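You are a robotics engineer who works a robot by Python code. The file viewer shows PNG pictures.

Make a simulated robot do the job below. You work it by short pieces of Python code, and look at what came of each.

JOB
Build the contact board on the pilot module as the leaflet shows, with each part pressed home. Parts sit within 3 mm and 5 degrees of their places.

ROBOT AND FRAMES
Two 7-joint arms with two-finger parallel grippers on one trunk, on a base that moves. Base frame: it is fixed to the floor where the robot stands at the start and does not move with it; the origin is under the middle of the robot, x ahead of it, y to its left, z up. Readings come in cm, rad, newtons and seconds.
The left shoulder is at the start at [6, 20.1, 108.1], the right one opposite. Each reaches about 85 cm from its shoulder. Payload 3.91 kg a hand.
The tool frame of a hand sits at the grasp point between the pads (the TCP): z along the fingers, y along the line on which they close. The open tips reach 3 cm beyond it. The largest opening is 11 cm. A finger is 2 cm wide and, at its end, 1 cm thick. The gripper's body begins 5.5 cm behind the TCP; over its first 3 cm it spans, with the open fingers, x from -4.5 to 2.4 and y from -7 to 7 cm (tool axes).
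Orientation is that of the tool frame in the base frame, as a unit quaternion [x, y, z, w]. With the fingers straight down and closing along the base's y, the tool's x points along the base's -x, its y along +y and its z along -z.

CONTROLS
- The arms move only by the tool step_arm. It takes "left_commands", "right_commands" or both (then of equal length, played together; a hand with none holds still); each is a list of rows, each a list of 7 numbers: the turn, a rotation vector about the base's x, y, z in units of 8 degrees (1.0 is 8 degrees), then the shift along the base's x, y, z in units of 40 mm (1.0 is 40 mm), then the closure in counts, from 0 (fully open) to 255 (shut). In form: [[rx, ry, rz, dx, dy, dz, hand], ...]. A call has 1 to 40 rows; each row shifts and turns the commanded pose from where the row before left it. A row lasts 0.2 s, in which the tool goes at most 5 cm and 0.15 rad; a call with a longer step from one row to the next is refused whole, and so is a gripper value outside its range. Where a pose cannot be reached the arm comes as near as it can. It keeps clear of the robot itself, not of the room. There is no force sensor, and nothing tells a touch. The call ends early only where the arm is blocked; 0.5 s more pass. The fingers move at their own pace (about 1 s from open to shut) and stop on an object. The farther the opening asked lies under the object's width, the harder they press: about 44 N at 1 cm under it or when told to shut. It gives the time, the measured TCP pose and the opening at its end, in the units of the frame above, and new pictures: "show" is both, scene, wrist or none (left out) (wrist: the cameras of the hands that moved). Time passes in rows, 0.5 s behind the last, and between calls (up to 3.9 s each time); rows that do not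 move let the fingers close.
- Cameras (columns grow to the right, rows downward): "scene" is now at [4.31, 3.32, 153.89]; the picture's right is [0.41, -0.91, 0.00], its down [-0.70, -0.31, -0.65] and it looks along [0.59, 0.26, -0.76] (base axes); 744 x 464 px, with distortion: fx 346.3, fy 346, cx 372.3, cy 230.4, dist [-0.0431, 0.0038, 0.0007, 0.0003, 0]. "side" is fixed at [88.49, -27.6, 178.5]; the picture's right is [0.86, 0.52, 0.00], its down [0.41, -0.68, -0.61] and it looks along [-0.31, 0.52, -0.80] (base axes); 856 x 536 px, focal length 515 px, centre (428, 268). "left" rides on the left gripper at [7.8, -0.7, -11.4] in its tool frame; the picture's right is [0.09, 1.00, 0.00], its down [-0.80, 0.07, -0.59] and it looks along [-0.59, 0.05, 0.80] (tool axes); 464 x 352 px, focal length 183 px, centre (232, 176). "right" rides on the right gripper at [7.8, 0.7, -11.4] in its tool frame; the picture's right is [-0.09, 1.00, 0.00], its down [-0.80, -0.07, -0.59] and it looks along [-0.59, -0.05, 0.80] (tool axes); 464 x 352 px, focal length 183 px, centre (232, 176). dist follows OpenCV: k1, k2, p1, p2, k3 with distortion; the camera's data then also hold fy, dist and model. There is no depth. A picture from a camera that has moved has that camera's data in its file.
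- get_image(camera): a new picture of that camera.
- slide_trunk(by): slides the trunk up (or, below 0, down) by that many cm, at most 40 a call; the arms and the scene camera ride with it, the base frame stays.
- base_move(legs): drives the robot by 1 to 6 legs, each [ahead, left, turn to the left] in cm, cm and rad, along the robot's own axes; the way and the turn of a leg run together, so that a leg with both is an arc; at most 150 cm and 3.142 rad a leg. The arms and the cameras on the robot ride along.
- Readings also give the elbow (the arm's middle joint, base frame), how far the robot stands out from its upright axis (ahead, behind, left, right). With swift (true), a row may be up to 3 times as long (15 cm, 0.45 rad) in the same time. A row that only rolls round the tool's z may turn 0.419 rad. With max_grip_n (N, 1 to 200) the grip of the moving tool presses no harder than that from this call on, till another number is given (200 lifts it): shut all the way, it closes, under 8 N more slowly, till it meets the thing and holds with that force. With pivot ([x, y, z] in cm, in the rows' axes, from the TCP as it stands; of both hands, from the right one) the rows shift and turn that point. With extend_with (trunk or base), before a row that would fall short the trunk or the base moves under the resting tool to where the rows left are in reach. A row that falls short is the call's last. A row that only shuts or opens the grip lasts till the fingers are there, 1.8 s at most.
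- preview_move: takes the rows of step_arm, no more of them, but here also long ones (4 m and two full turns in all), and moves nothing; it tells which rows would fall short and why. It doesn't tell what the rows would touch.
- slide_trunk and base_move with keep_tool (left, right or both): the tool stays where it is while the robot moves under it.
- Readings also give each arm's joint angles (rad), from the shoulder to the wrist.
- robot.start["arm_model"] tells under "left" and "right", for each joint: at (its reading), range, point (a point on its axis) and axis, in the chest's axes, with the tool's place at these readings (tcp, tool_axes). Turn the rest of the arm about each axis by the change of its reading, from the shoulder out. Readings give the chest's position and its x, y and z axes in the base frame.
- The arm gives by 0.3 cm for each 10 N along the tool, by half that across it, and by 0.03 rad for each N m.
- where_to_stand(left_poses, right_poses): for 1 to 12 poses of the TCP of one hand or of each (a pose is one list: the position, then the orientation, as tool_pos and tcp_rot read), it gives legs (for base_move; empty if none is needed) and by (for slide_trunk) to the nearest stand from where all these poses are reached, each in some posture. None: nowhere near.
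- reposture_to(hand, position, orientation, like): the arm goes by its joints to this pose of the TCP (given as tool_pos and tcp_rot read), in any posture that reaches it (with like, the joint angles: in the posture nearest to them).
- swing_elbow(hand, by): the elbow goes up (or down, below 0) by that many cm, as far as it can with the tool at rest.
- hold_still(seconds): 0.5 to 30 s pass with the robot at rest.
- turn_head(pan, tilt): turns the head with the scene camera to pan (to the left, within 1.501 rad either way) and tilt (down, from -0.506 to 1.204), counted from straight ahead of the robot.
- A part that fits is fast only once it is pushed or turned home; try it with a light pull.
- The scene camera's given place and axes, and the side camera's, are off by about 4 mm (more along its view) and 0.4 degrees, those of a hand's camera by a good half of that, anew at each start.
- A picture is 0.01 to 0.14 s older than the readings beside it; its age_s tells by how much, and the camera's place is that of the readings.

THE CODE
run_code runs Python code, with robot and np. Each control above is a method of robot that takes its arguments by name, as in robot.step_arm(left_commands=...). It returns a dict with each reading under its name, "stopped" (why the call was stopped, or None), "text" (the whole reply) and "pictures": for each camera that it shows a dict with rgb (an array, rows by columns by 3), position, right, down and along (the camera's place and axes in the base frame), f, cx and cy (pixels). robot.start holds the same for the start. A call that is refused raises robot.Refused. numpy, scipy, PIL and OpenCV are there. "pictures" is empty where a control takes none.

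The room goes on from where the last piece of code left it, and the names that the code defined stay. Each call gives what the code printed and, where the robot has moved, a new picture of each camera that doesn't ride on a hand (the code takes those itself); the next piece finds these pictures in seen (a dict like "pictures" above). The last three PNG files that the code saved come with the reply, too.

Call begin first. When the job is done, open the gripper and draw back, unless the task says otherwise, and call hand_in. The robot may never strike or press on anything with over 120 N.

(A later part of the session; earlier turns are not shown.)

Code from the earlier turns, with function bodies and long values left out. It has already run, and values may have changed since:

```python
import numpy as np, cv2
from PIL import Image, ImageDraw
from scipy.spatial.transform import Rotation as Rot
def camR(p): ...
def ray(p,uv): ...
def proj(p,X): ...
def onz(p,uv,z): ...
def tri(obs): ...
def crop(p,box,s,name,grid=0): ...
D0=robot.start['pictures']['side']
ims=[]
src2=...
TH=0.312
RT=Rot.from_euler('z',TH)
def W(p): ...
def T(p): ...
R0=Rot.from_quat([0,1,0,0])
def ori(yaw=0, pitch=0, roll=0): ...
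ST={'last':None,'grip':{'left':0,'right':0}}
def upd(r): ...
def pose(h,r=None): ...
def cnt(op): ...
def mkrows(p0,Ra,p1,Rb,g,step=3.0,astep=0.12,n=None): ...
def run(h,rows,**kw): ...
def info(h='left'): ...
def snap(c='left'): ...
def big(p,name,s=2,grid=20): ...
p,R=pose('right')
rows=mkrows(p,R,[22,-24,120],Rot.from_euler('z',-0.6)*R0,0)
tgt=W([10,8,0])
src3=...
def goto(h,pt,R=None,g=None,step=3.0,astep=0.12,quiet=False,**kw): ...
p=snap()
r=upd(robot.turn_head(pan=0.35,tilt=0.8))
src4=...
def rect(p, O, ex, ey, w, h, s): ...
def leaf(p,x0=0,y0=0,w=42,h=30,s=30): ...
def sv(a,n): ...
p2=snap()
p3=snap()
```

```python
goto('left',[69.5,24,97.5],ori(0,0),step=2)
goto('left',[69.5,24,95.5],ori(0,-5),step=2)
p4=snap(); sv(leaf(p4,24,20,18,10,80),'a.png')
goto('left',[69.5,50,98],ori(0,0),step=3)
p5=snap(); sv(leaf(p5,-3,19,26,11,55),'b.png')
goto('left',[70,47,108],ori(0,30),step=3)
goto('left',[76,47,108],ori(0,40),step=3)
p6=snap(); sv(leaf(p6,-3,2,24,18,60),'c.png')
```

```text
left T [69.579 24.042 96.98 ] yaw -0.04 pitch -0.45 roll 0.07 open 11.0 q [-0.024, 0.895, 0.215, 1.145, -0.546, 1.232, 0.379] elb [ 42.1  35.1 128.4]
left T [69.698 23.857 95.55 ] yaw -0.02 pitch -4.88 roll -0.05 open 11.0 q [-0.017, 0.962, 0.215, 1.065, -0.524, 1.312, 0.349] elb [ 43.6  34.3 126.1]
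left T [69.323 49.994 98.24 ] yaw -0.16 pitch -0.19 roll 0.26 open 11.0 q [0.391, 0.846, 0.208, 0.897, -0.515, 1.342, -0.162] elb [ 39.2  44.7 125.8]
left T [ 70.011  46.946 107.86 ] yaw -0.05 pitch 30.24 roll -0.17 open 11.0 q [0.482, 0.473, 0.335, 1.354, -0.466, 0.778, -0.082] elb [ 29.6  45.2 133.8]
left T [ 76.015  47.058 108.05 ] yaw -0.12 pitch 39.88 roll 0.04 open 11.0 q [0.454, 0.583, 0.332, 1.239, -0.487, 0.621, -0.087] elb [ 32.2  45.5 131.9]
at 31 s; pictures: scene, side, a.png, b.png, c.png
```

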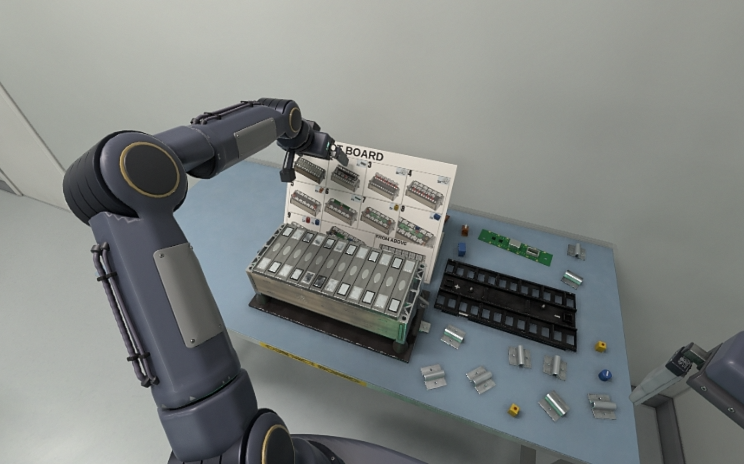

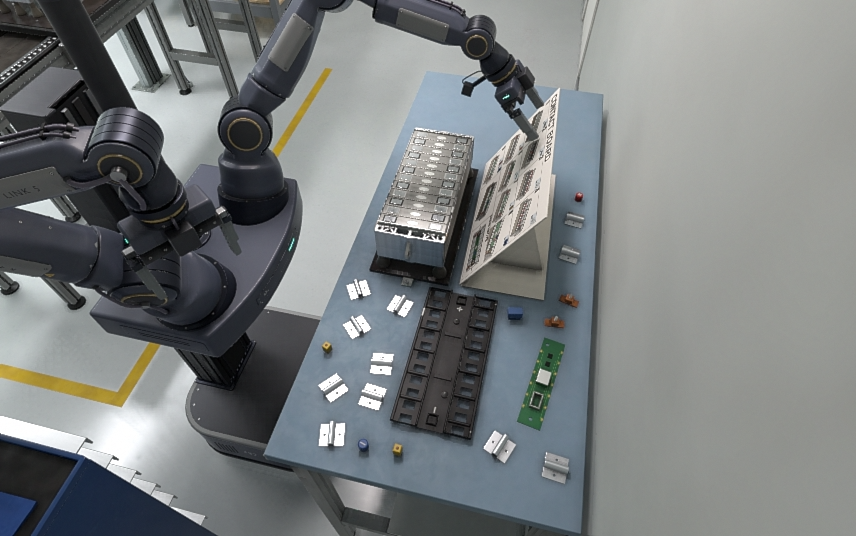

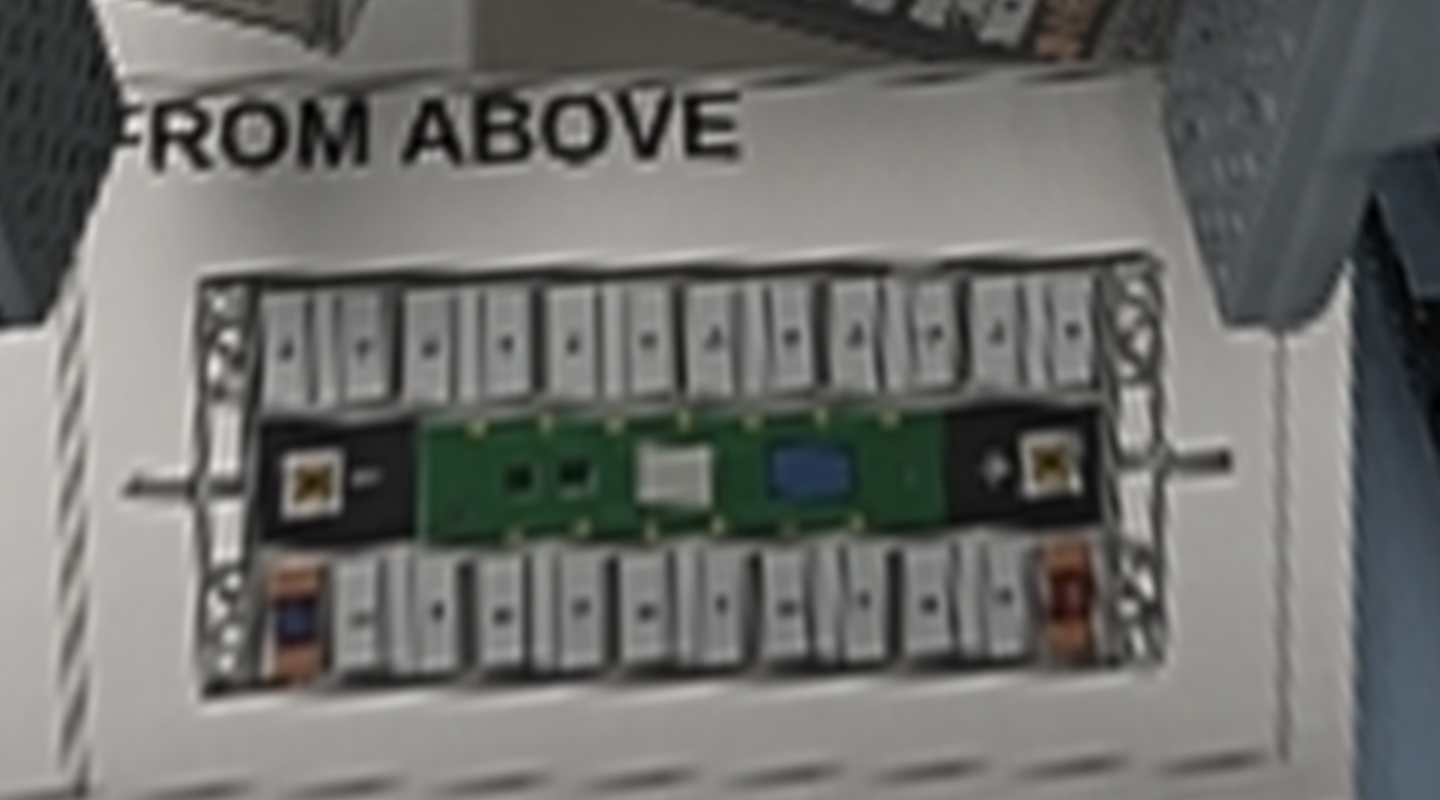

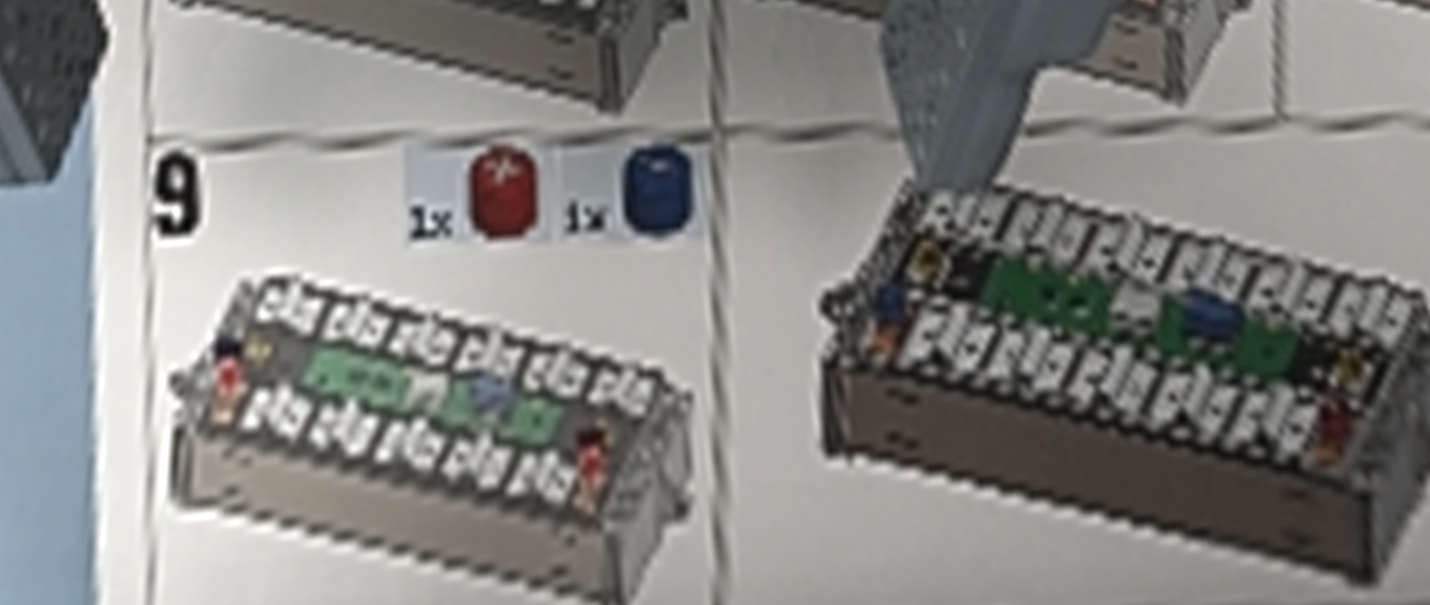

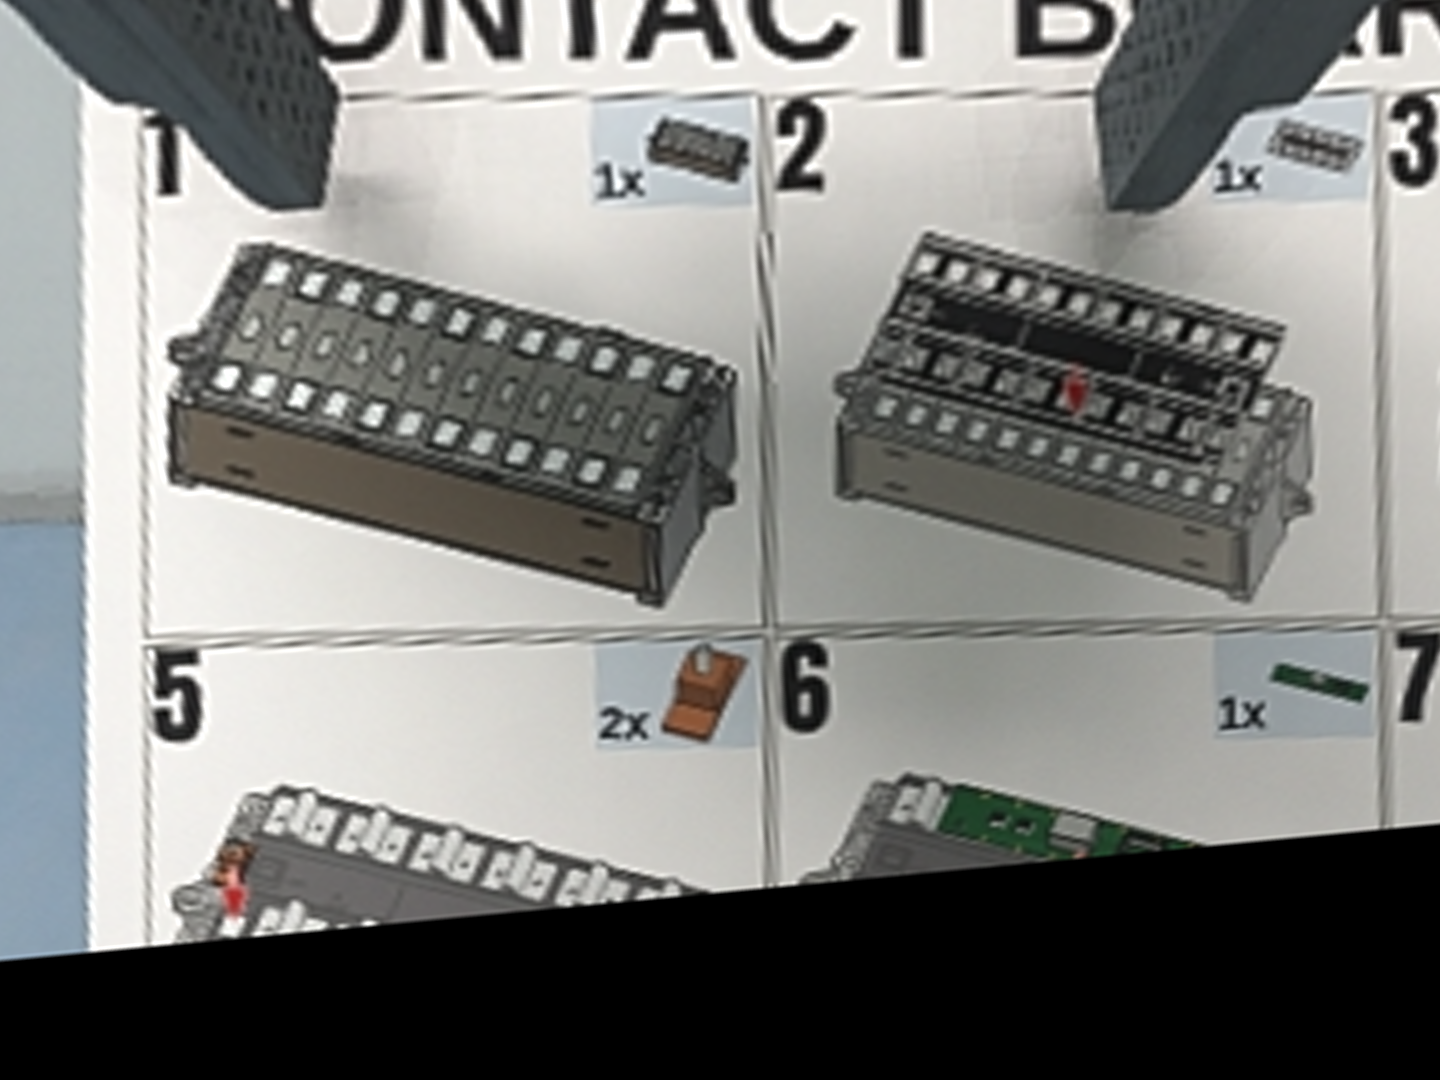

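```python
def top(p,v0,v1,u0,u1,z,s,grid=True,name=None):
    # picture with v up, u to the left
    a=rect(p,[v1,u1,z],[0,-1,0],[-1,0,0],u1-u0,v1-v0,s)
    im=Image.fromarray(a)
    if grid:
        d=ImageDraw.Draw(im); st=1 if s>=30 else 2
        for u in range(int(np.ceil(u0)),int(u1)+1,st):
            x=(u1-u)*s; d.line([(x,0),(x,8)],fill=(255,0,0)); d.text((x+2,8),str(u),fill=(255,0,0))
        for v in range(int(np.ceil(v0)),int(v1)+1,st):
            y=(v1-v)*s; d.line([(0,y),(8,y)],fill=(255,0,0)); d.text((10,y-5),str(v),fill=(255,0,0))
    if name: im.save(name)
    return np.array(im)
sv(leaf(p6,-1,5,12,8,120),'a.png')
goto('left',[62,42,106],ori(0,-10),step=3)
m1=snap(); top(m1,45,66,28,56,95.6,45,name='b.png')
goto('left',[62,25,106],ori(0,-10),step=3)
m2=snap(); top(m2,45,66,11,39,95.6,45,name='c.png')
```

```text
left T [ 61.97   41.953 106.13 ] yaw 0.23 pitch -9.72 roll 0.27 open 11.0 q [0.278, 0.614, 0.253, 1.159, -0.503, 1.552, 0.026] elb [ 34.4  42.6 132.5]
left T [ 61.808  24.805 105.82 ] yaw 0.28 pitch -10.14 roll -0.24 open 11.0 q [-0.017, 0.682, 0.283, 1.251, -0.457, 1.513, 0.387] elb [ 37.3  36.6 132.7]
at 35 s; pictures: scene, side, a.png, b.png, c.png
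```

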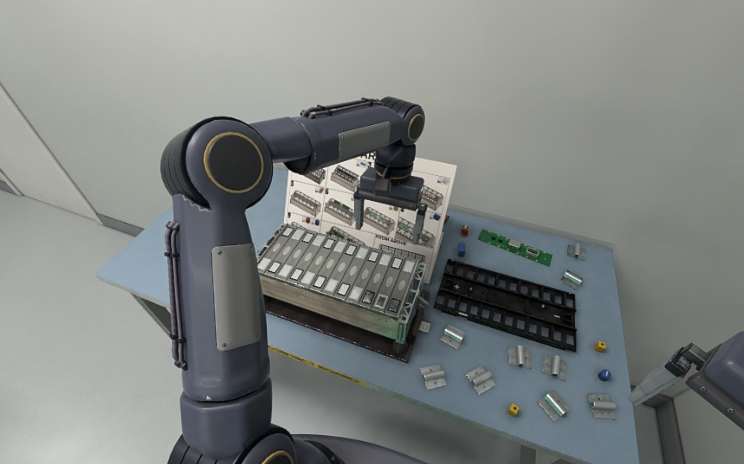

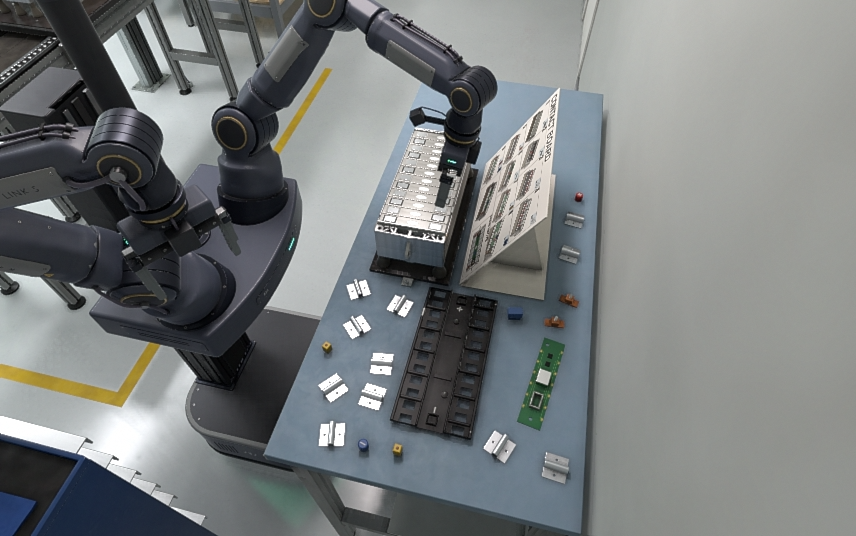

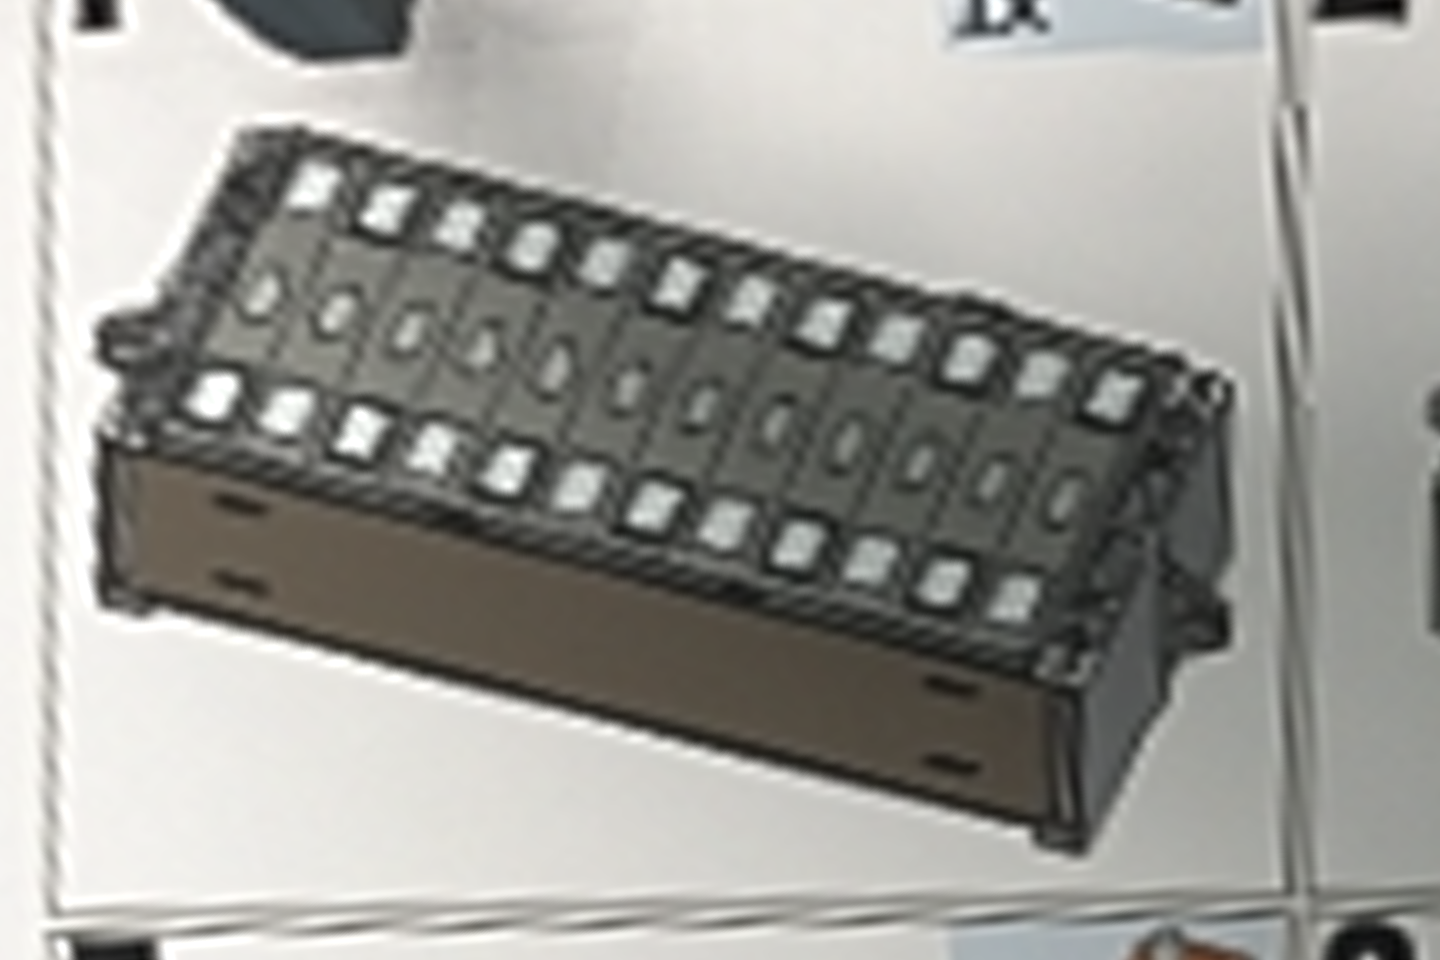

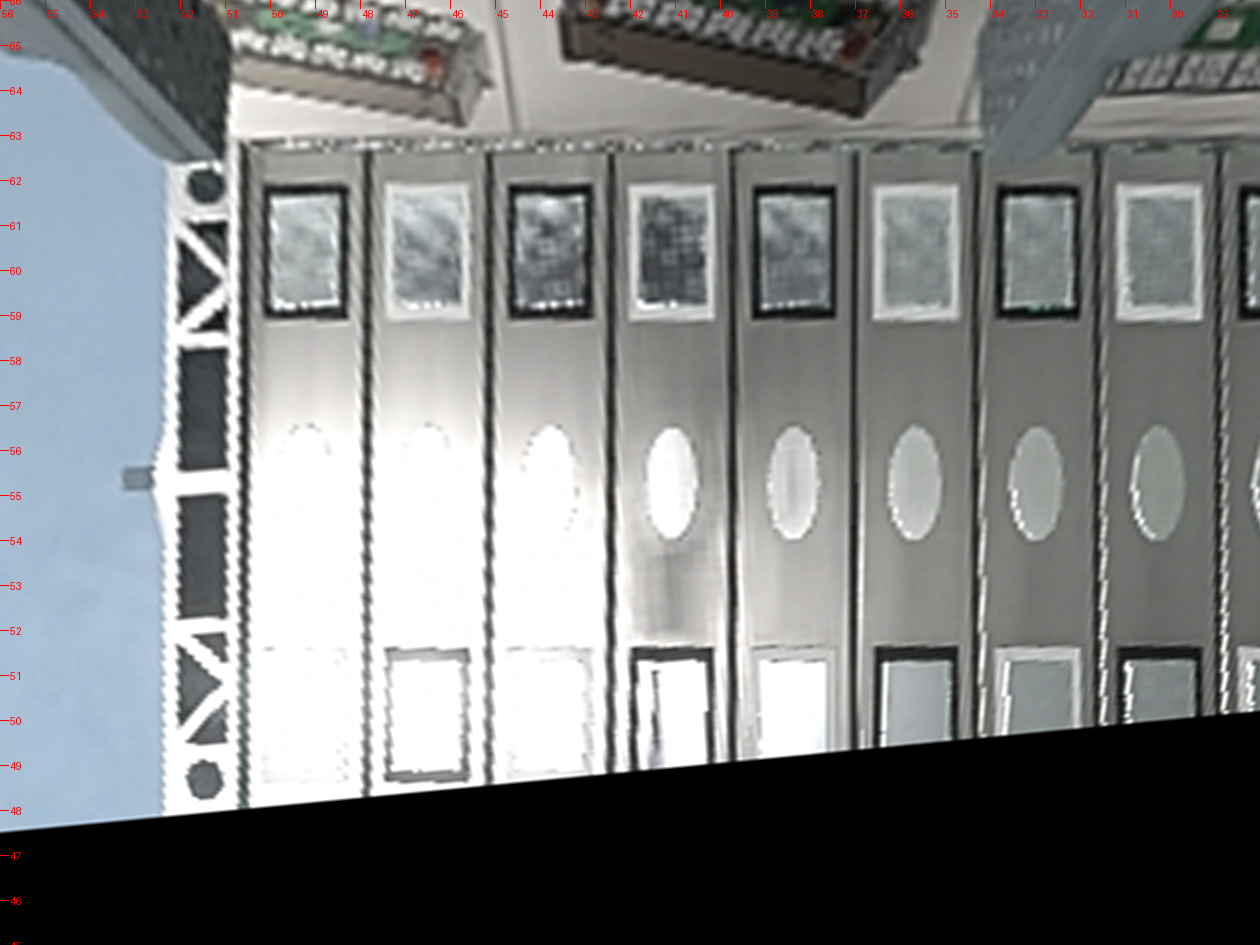

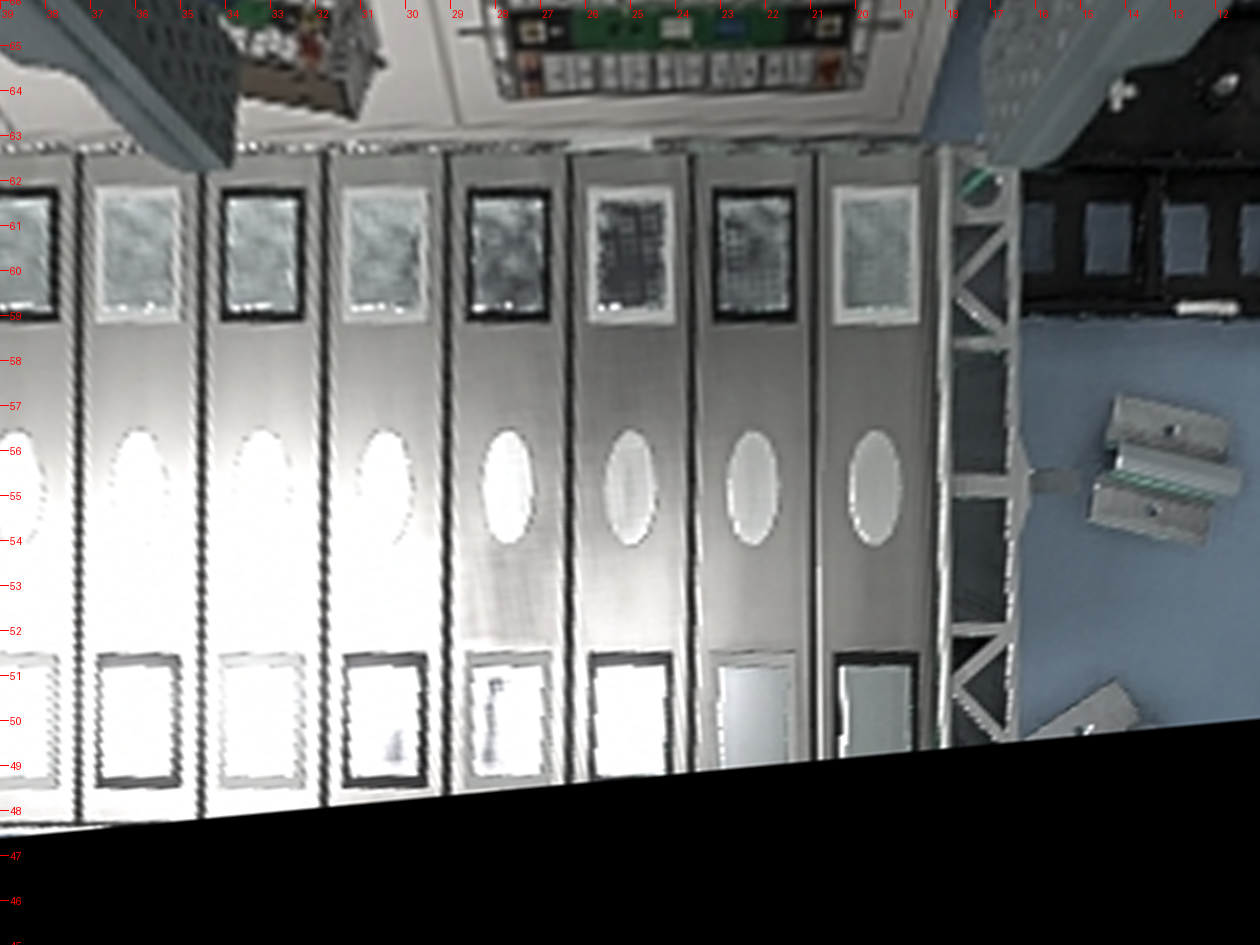

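```python
X,e=tri([(ims[2],(623,262)),(D0,(85,457))]); print('cab corner',T(X),e)
print('cab other',T(onz(ims[0],(729,374),X[2])),T(onz(ims[0],(412,128),X[2])), 'bin',T(onz(ims[0],(650,283),X[2])))
X,e=tri([(ims[2],(322,266)),(D0,(266,232))]); print('chest',X,e)
for uv in [(300,266),(350,268),(400,279),(450,296),(490,317)]: print(onz(ims[2],uv,86))
for uv in [(229,284)]:
    for z in (78,80,82,84,86): print(z,onz(D0,uv,z))
print('leg',T(onz(ims[2],(435,267),0)),T(onz(ims[2],(552,150),8)),T(onz(ims[0],(253,237),8)))
crop(seen['side'],(60,150,330,480),3.5,'a.png',20)
```

```text
cab corner [ 18.068 -41.119  97.054] [array([-0.3, -0.1]), array([-0.3,  0.1])]
cab other [-49.296 -40.854  97.054] [ 18.257 -85.855  97.054] bin [-38.414 -55.057  97.054]
chest [16.719 17.629 90.187] [array([-9.2, -6.8]), array([-7.2,  6.2])]
[15.637 20.617 86.   ]
[18.155 11.122 86.   ]
[18.922  1.208 86.   ]
[18.535 -8.766 86.   ]
[ 16.871 -16.807  86.   ]
78 [10.607  9.298 78.   ]
80 [12.157  8.564 80.   ]
82 [13.707  7.83  82.   ]
84 [15.257  7.095 84.   ]
86 [16.807  6.361 86.   ]
leg [ 43.837 -28.02    0.   ] [100.662 -89.718   8.   ] [ 98.39  -88.061   8.   ]
at 35 s; pictures: a.png
```

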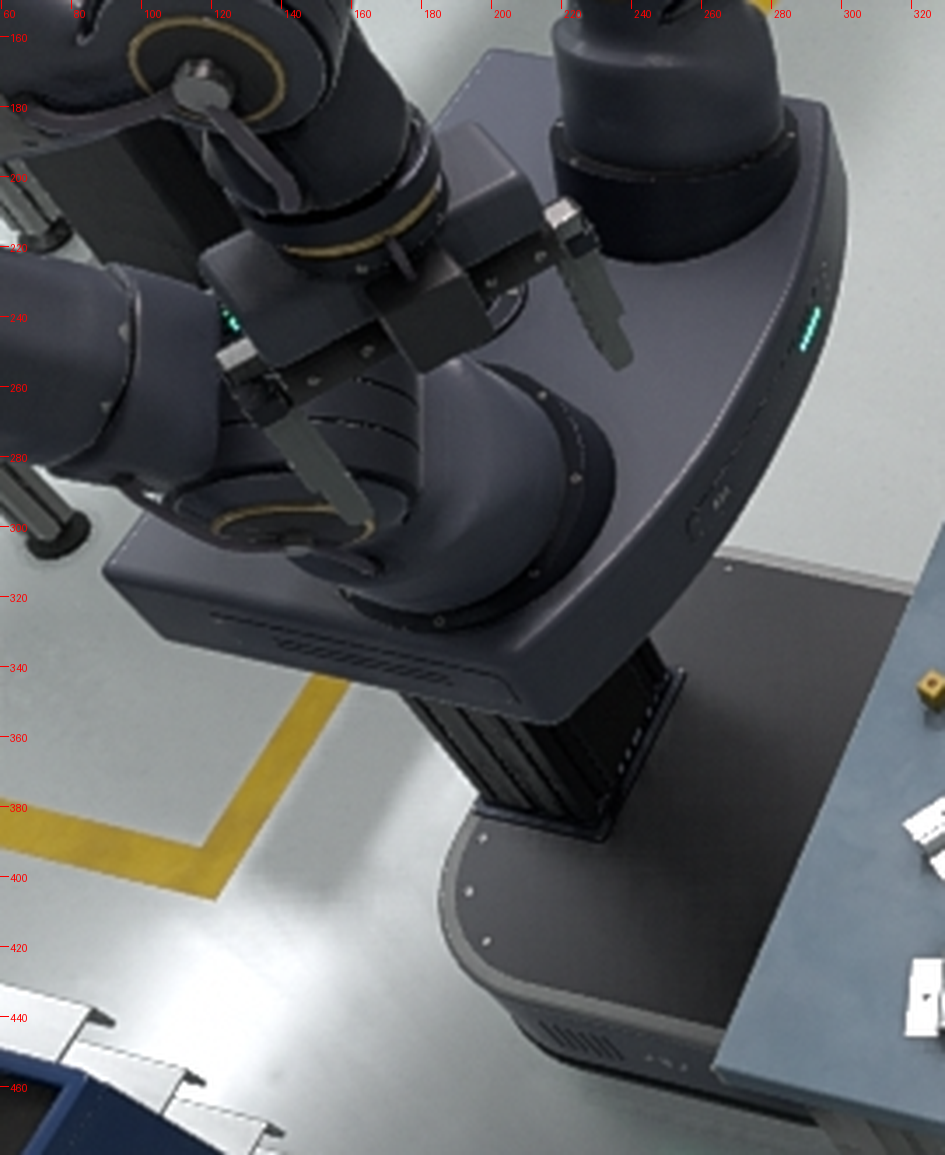

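```python
for z in (20,25,30):
    print(z,[T(onz(seen['side'],uv,z)).round(1) for uv in [(186,405),(230,438),(270,308),(320,319)]])
goto('left',[55,20,112],ori(0,0))
r=upd(robot.slide_trunk(by=5.5)); print(r['text'])
r=upd(robot.base_move(legs=[[7,-4,0]])); print(r['text'])
info()
```

```text
20 [array([-15. ,  -7.5,  20. ]), array([  3.7, -14.1,  20. ]), array([-3.8, 33.1, 20. ]), array([15.7, 32.9, 20. ])]
25 [array([-12.1,  -9. ,  25. ]), array([  5.9, -15.4,  25. ]), array([-1.3, 30.4, 25. ]), array([17.6, 30.1, 25. ])]
30 [array([ -9.2, -10.4,  30. ]), array([  8.2, -16.6,  30. ]), array([ 1.2, 27.7, 30. ]), array([19.5, 27.4, 30. ])]
left T [ 55.121  20.132 112.04 ] yaw -0.16 pitch 0.11 roll -0.02 open 11.0 q [-0.143, 0.412, 0.333, 1.534, -0.454, 1.4, 0.576] elb [ 29.2  36.7 138.2]
time_s: 37.6
left_tool_pos: [46.3, 36.15, 117.6]
left_tcp_rot: [-0.154, 0.988, 0.0, 0.001]
left_opening: 11.0
left_joint angles: [-0.113, 0.415, 0.374, 1.532, -0.468, 1.408, 0.586]
left_elbow: [16.49, 44.54, 143.1]
right_tool_pos: [35.58, -5.47, 125.42]
right_tcp_rot: [0.146, 0.989, 0.001, -0.003]
right_opening: 11.01
right_joint angles: [-0.387, -0.414, 0.024, 1.958, -0.311, 1.733, 0.986]
right_elbow: [11.73, -25.28, 140.86]
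trunk travel left (down, up): [-58.0, 1.0]
robot x, y, heading: [6.86, 10.57, 0.319]
stands out: [50.5, 28.7, 36.8, 43.0]
chest position: [7.18, 10.62, 113.54]
chest axes: [[0.9508, 0.3098, -0.0011], [-0.3098, 0.9508, 0.0003], [0.0011, 0.0, 1.0]]
head pan, tilt: [0.349, 0.799]
time_s: 39.0
left_tool_pos: [54.36, 34.49, 117.55]
left_tcp_rot: [-0.154, 0.988, 0.0, 0.001]
left_opening: 11.0
left_joint angles: [-0.113, 0.415, 0.374, 1.531, -0.468, 1.408, 0.585]
left_elbow: [24.6, 42.69, 143.18]
right_tool_pos: [43.63, -7.16, 125.4]
right_tcp_rot: [0.146, 0.989, 0.001, -0.003]
right_opening: 11.01
right_joint angles: [-0.387, -0.414, 0.026, 1.957, -0.311, 1.735, 0.986]
right_elbow: [19.76, -26.9, 141.22]
trunk travel left (down, up): [-57.9, 1.1]
robot x, y, heading: [15.0, 8.7, 0.319]
stands out: [50.5, 28.7, 36.8, 43.0]
chest position: [15.04, 8.86, 113.57]
chest axes: [[0.9508, 0.3098, -0.0015], [-0.3098, 0.9508, 0.0005], [0.0015, 0.0, 1.0]]
head pan, tilt: [0.349, 0.799]
left T [ 62.323  16.138 117.55 ] yaw -0.16 pitch 0.11 roll -0.02 open 11.0 q [-0.113, 0.415, 0.374, 1.531, -0.468, 1.408, 0.585] elb [ 36.5  33.1 143.2]
at 39 s; pictures: scene, side
```

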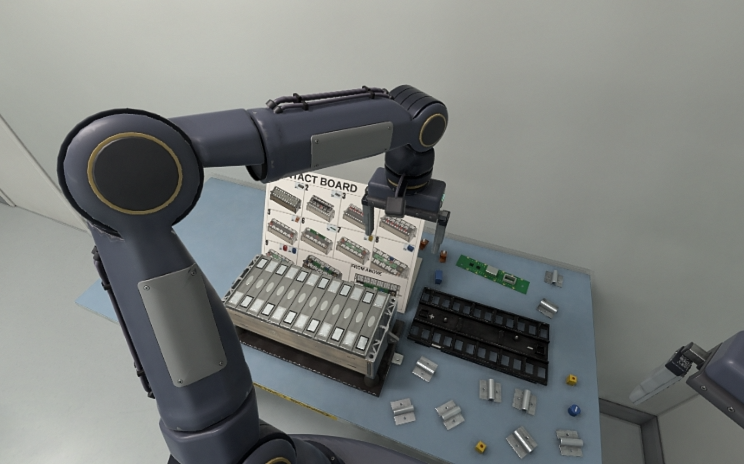

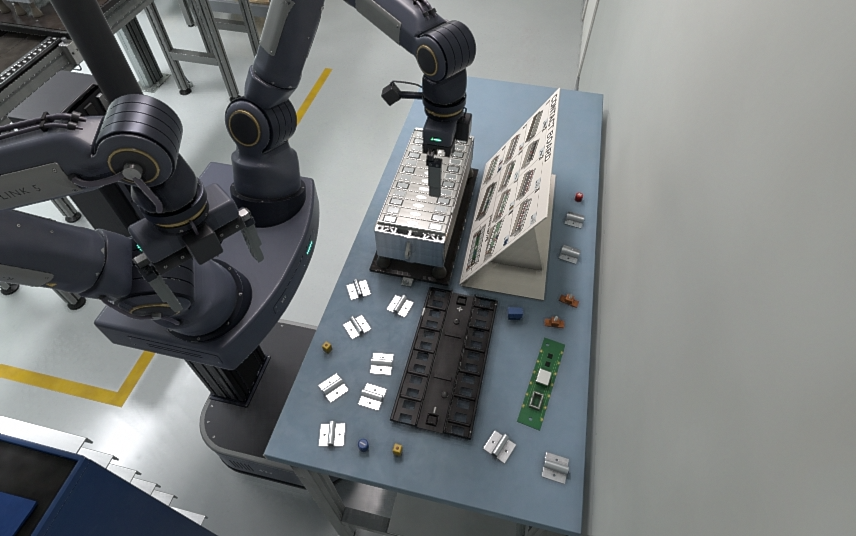

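```python
goto('left',[66,0,108],ori(0,0))
goto('left',[72,0,95],ori(0,0))
c1=snap(); big(c1,'a.png',3)
def gam(a,g=0.55): return (255*(a/255.)**g).astype(np.uint8)
sv(gam(top(c1,58,79,-22,14,82.6,40)),'b.png')
goto('left',[68,-3,90],ori(0,20))
c2=snap(); crop(gam(c2['rgb']),(0,0,464,230),3,'c.png',20)
```

```text
left T [ 65.914   0.07  108.06 ] yaw -0.04 pitch 0.05 roll 0.34 open 11.0 q [-0.387, 0.852, 0.326, 1.318, -0.553, 1.276, 0.866] elb [ 46.4  22.7 137.7]
left T [71.913  0.1   94.88 ] yaw -0.16 pitch -0.13 roll -0.10 open 11.0 q [-0.302, 1.154, 0.269, 1.157, -0.639, 1.1, 0.798] elb [ 52.4  20.2 129.4]
left T [68.069 -3.052 90.12 ] yaw 0.40 pitch 20.00 roll -0.42 open 11.0 q [-0.585, 1.126, -0.03, 1.538, -0.949, 0.557, 1.356] elb [ 48.6  13.2 133. ]
at 44 s; pictures: scene, side, a.png, b.png, c.png
```

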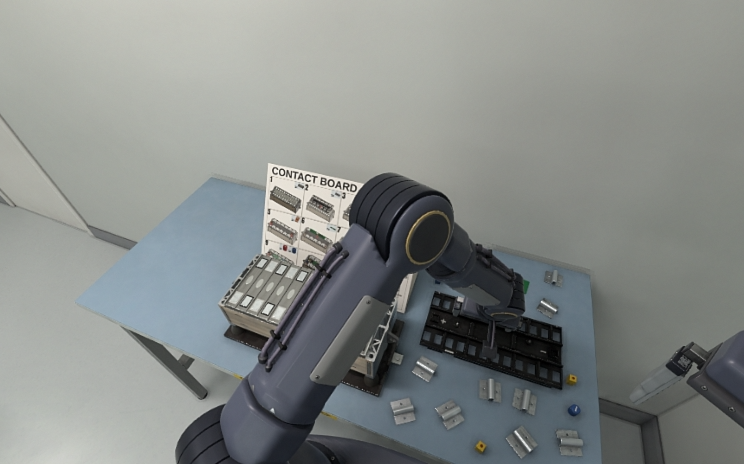

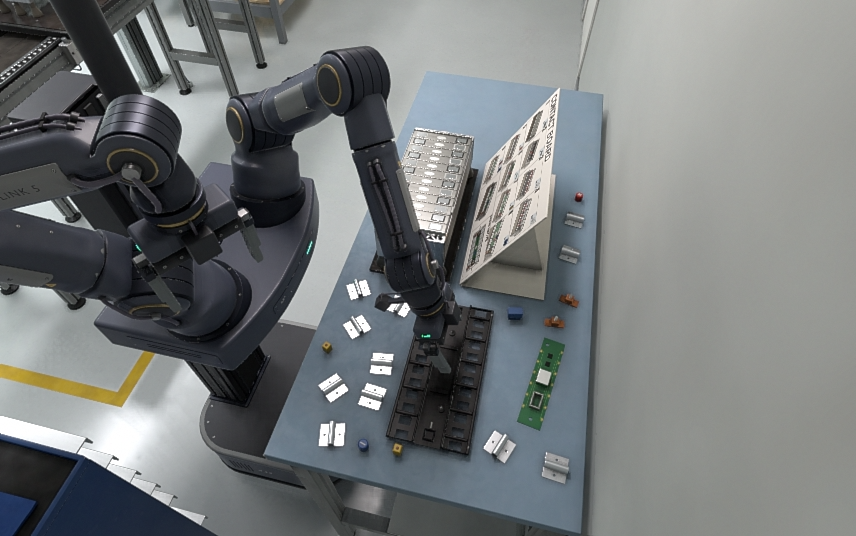

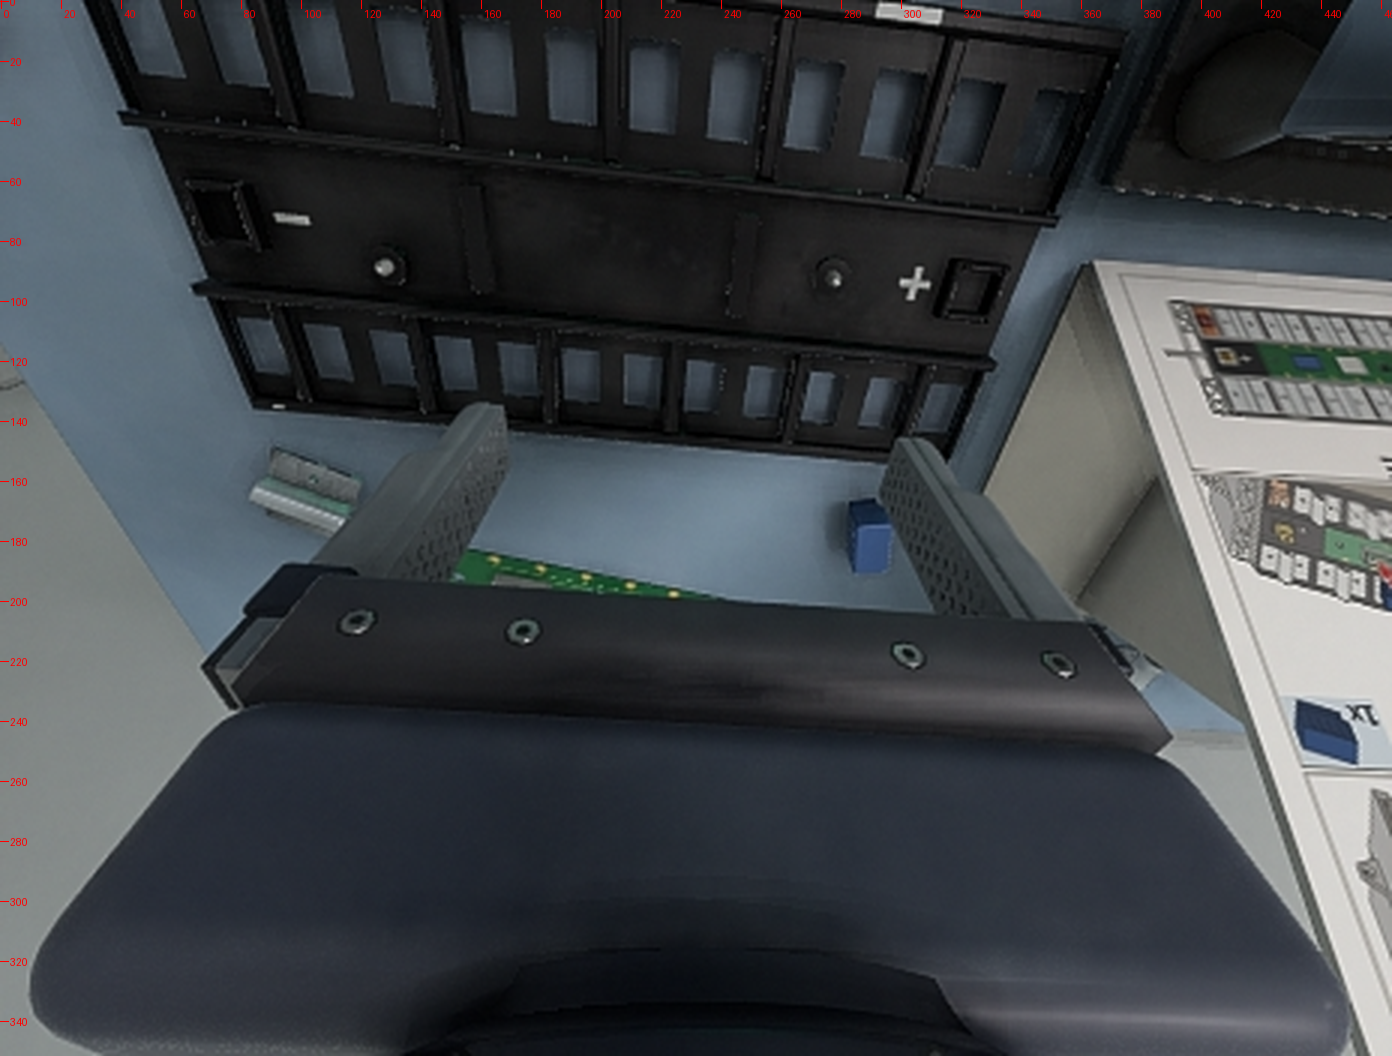

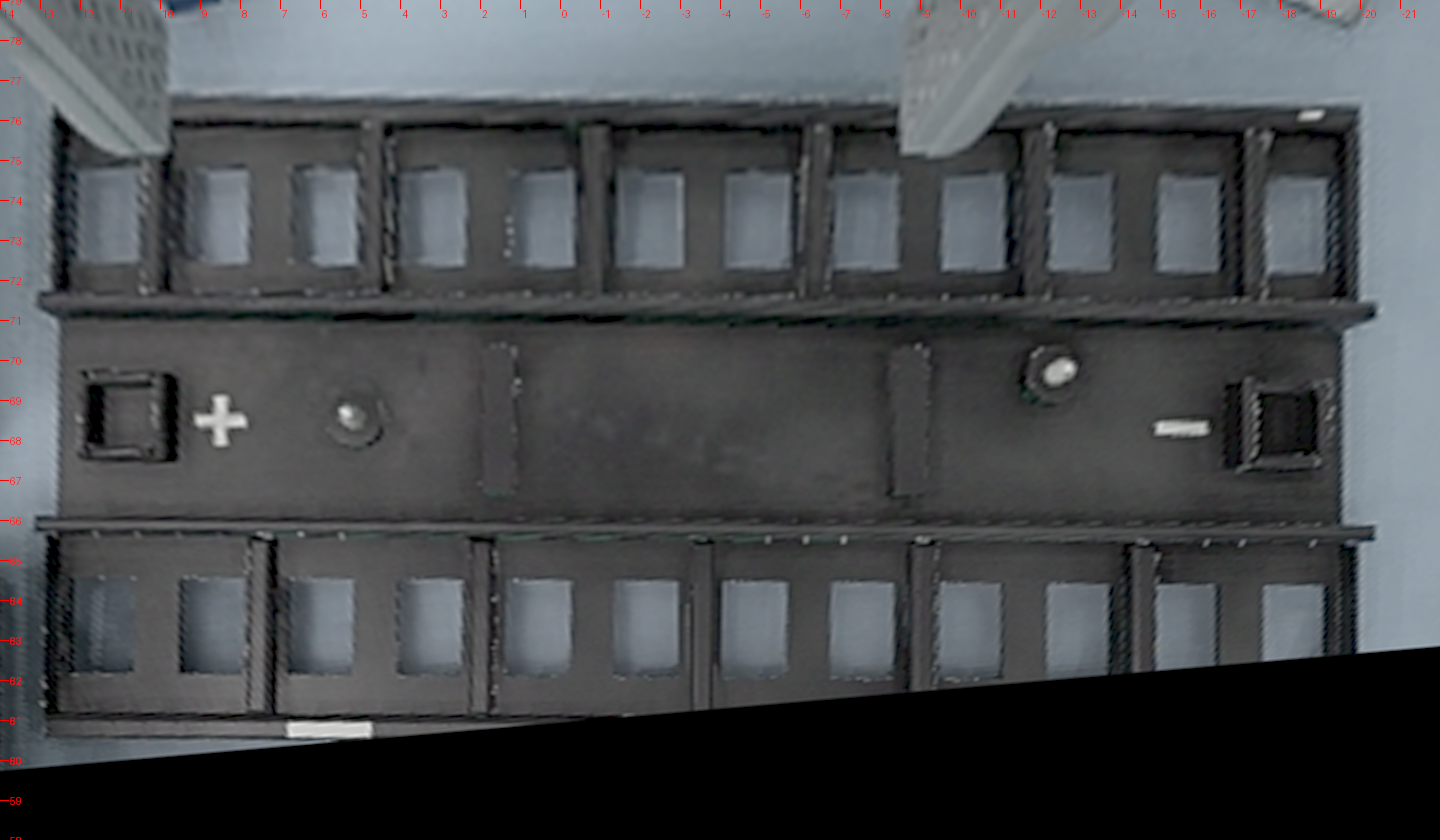

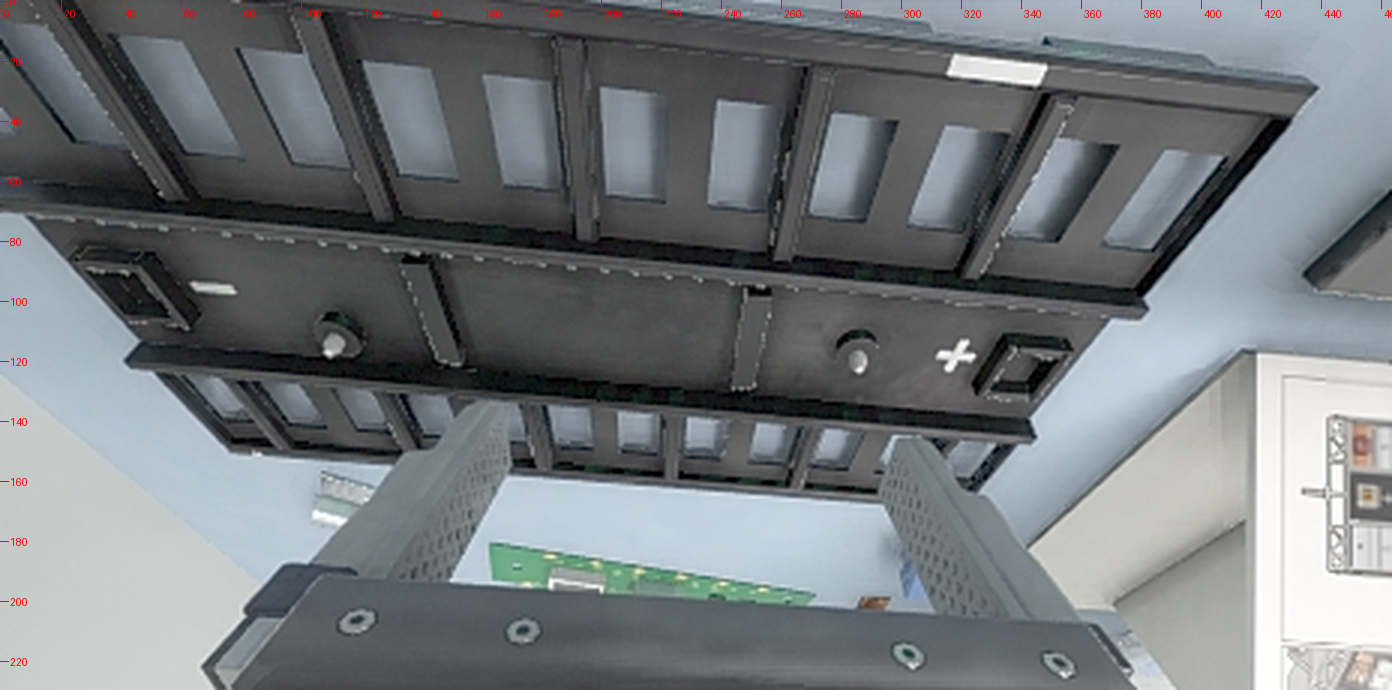

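```python
pp,RR=pose('left')
for sgn in (1,-1):
    tip=pp+RR.apply([0,sgn*6,3]); print(T(tip),proj(seen['side'],tip),proj(seen['scene'],tip),proj(c2,tip))
crop(seen['side'],(370,270,530,470),5,'a.png',20)
sv(gam(top(c2,58,79,-26,14,82.6,36)),'b.png')
goto('left',[68,-3,96],ori(0,20),step=1.5)
goto('left',[71,-4,96],ori(0,0),step=1.5,astep=0.06)
c3=snap(); sv(gam(top(c3,56,79,-26,14,82.6,36)),'c.png')
```

```text
[69.054  2.934 87.257] [458.401 318.312] [455.688 312.809] [296.554 154.494]
[69.138 -9.065 87.345] [446.905 369.761] [507.27  327.777] [161.132 144.258]
left T [67.857 -2.962 96.02 ] yaw -0.20 pitch 19.85 roll 0.18 open 11.0 q [-0.567, 1.005, 0.054, 1.543, -0.895, 0.691, 1.26] elb [ 46.7  16.1 135.7]
left T [71.062 -4.133 96.02 ] yaw 0.07 pitch 0.17 roll 0.32 open 11.0 q [-0.396, 1.192, 0.258, 1.086, -0.609, 1.143, 0.846] elb [ 51.6  17.1 129.6]
at 46 s; pictures: scene, side, a.png, b.png, c.png
```

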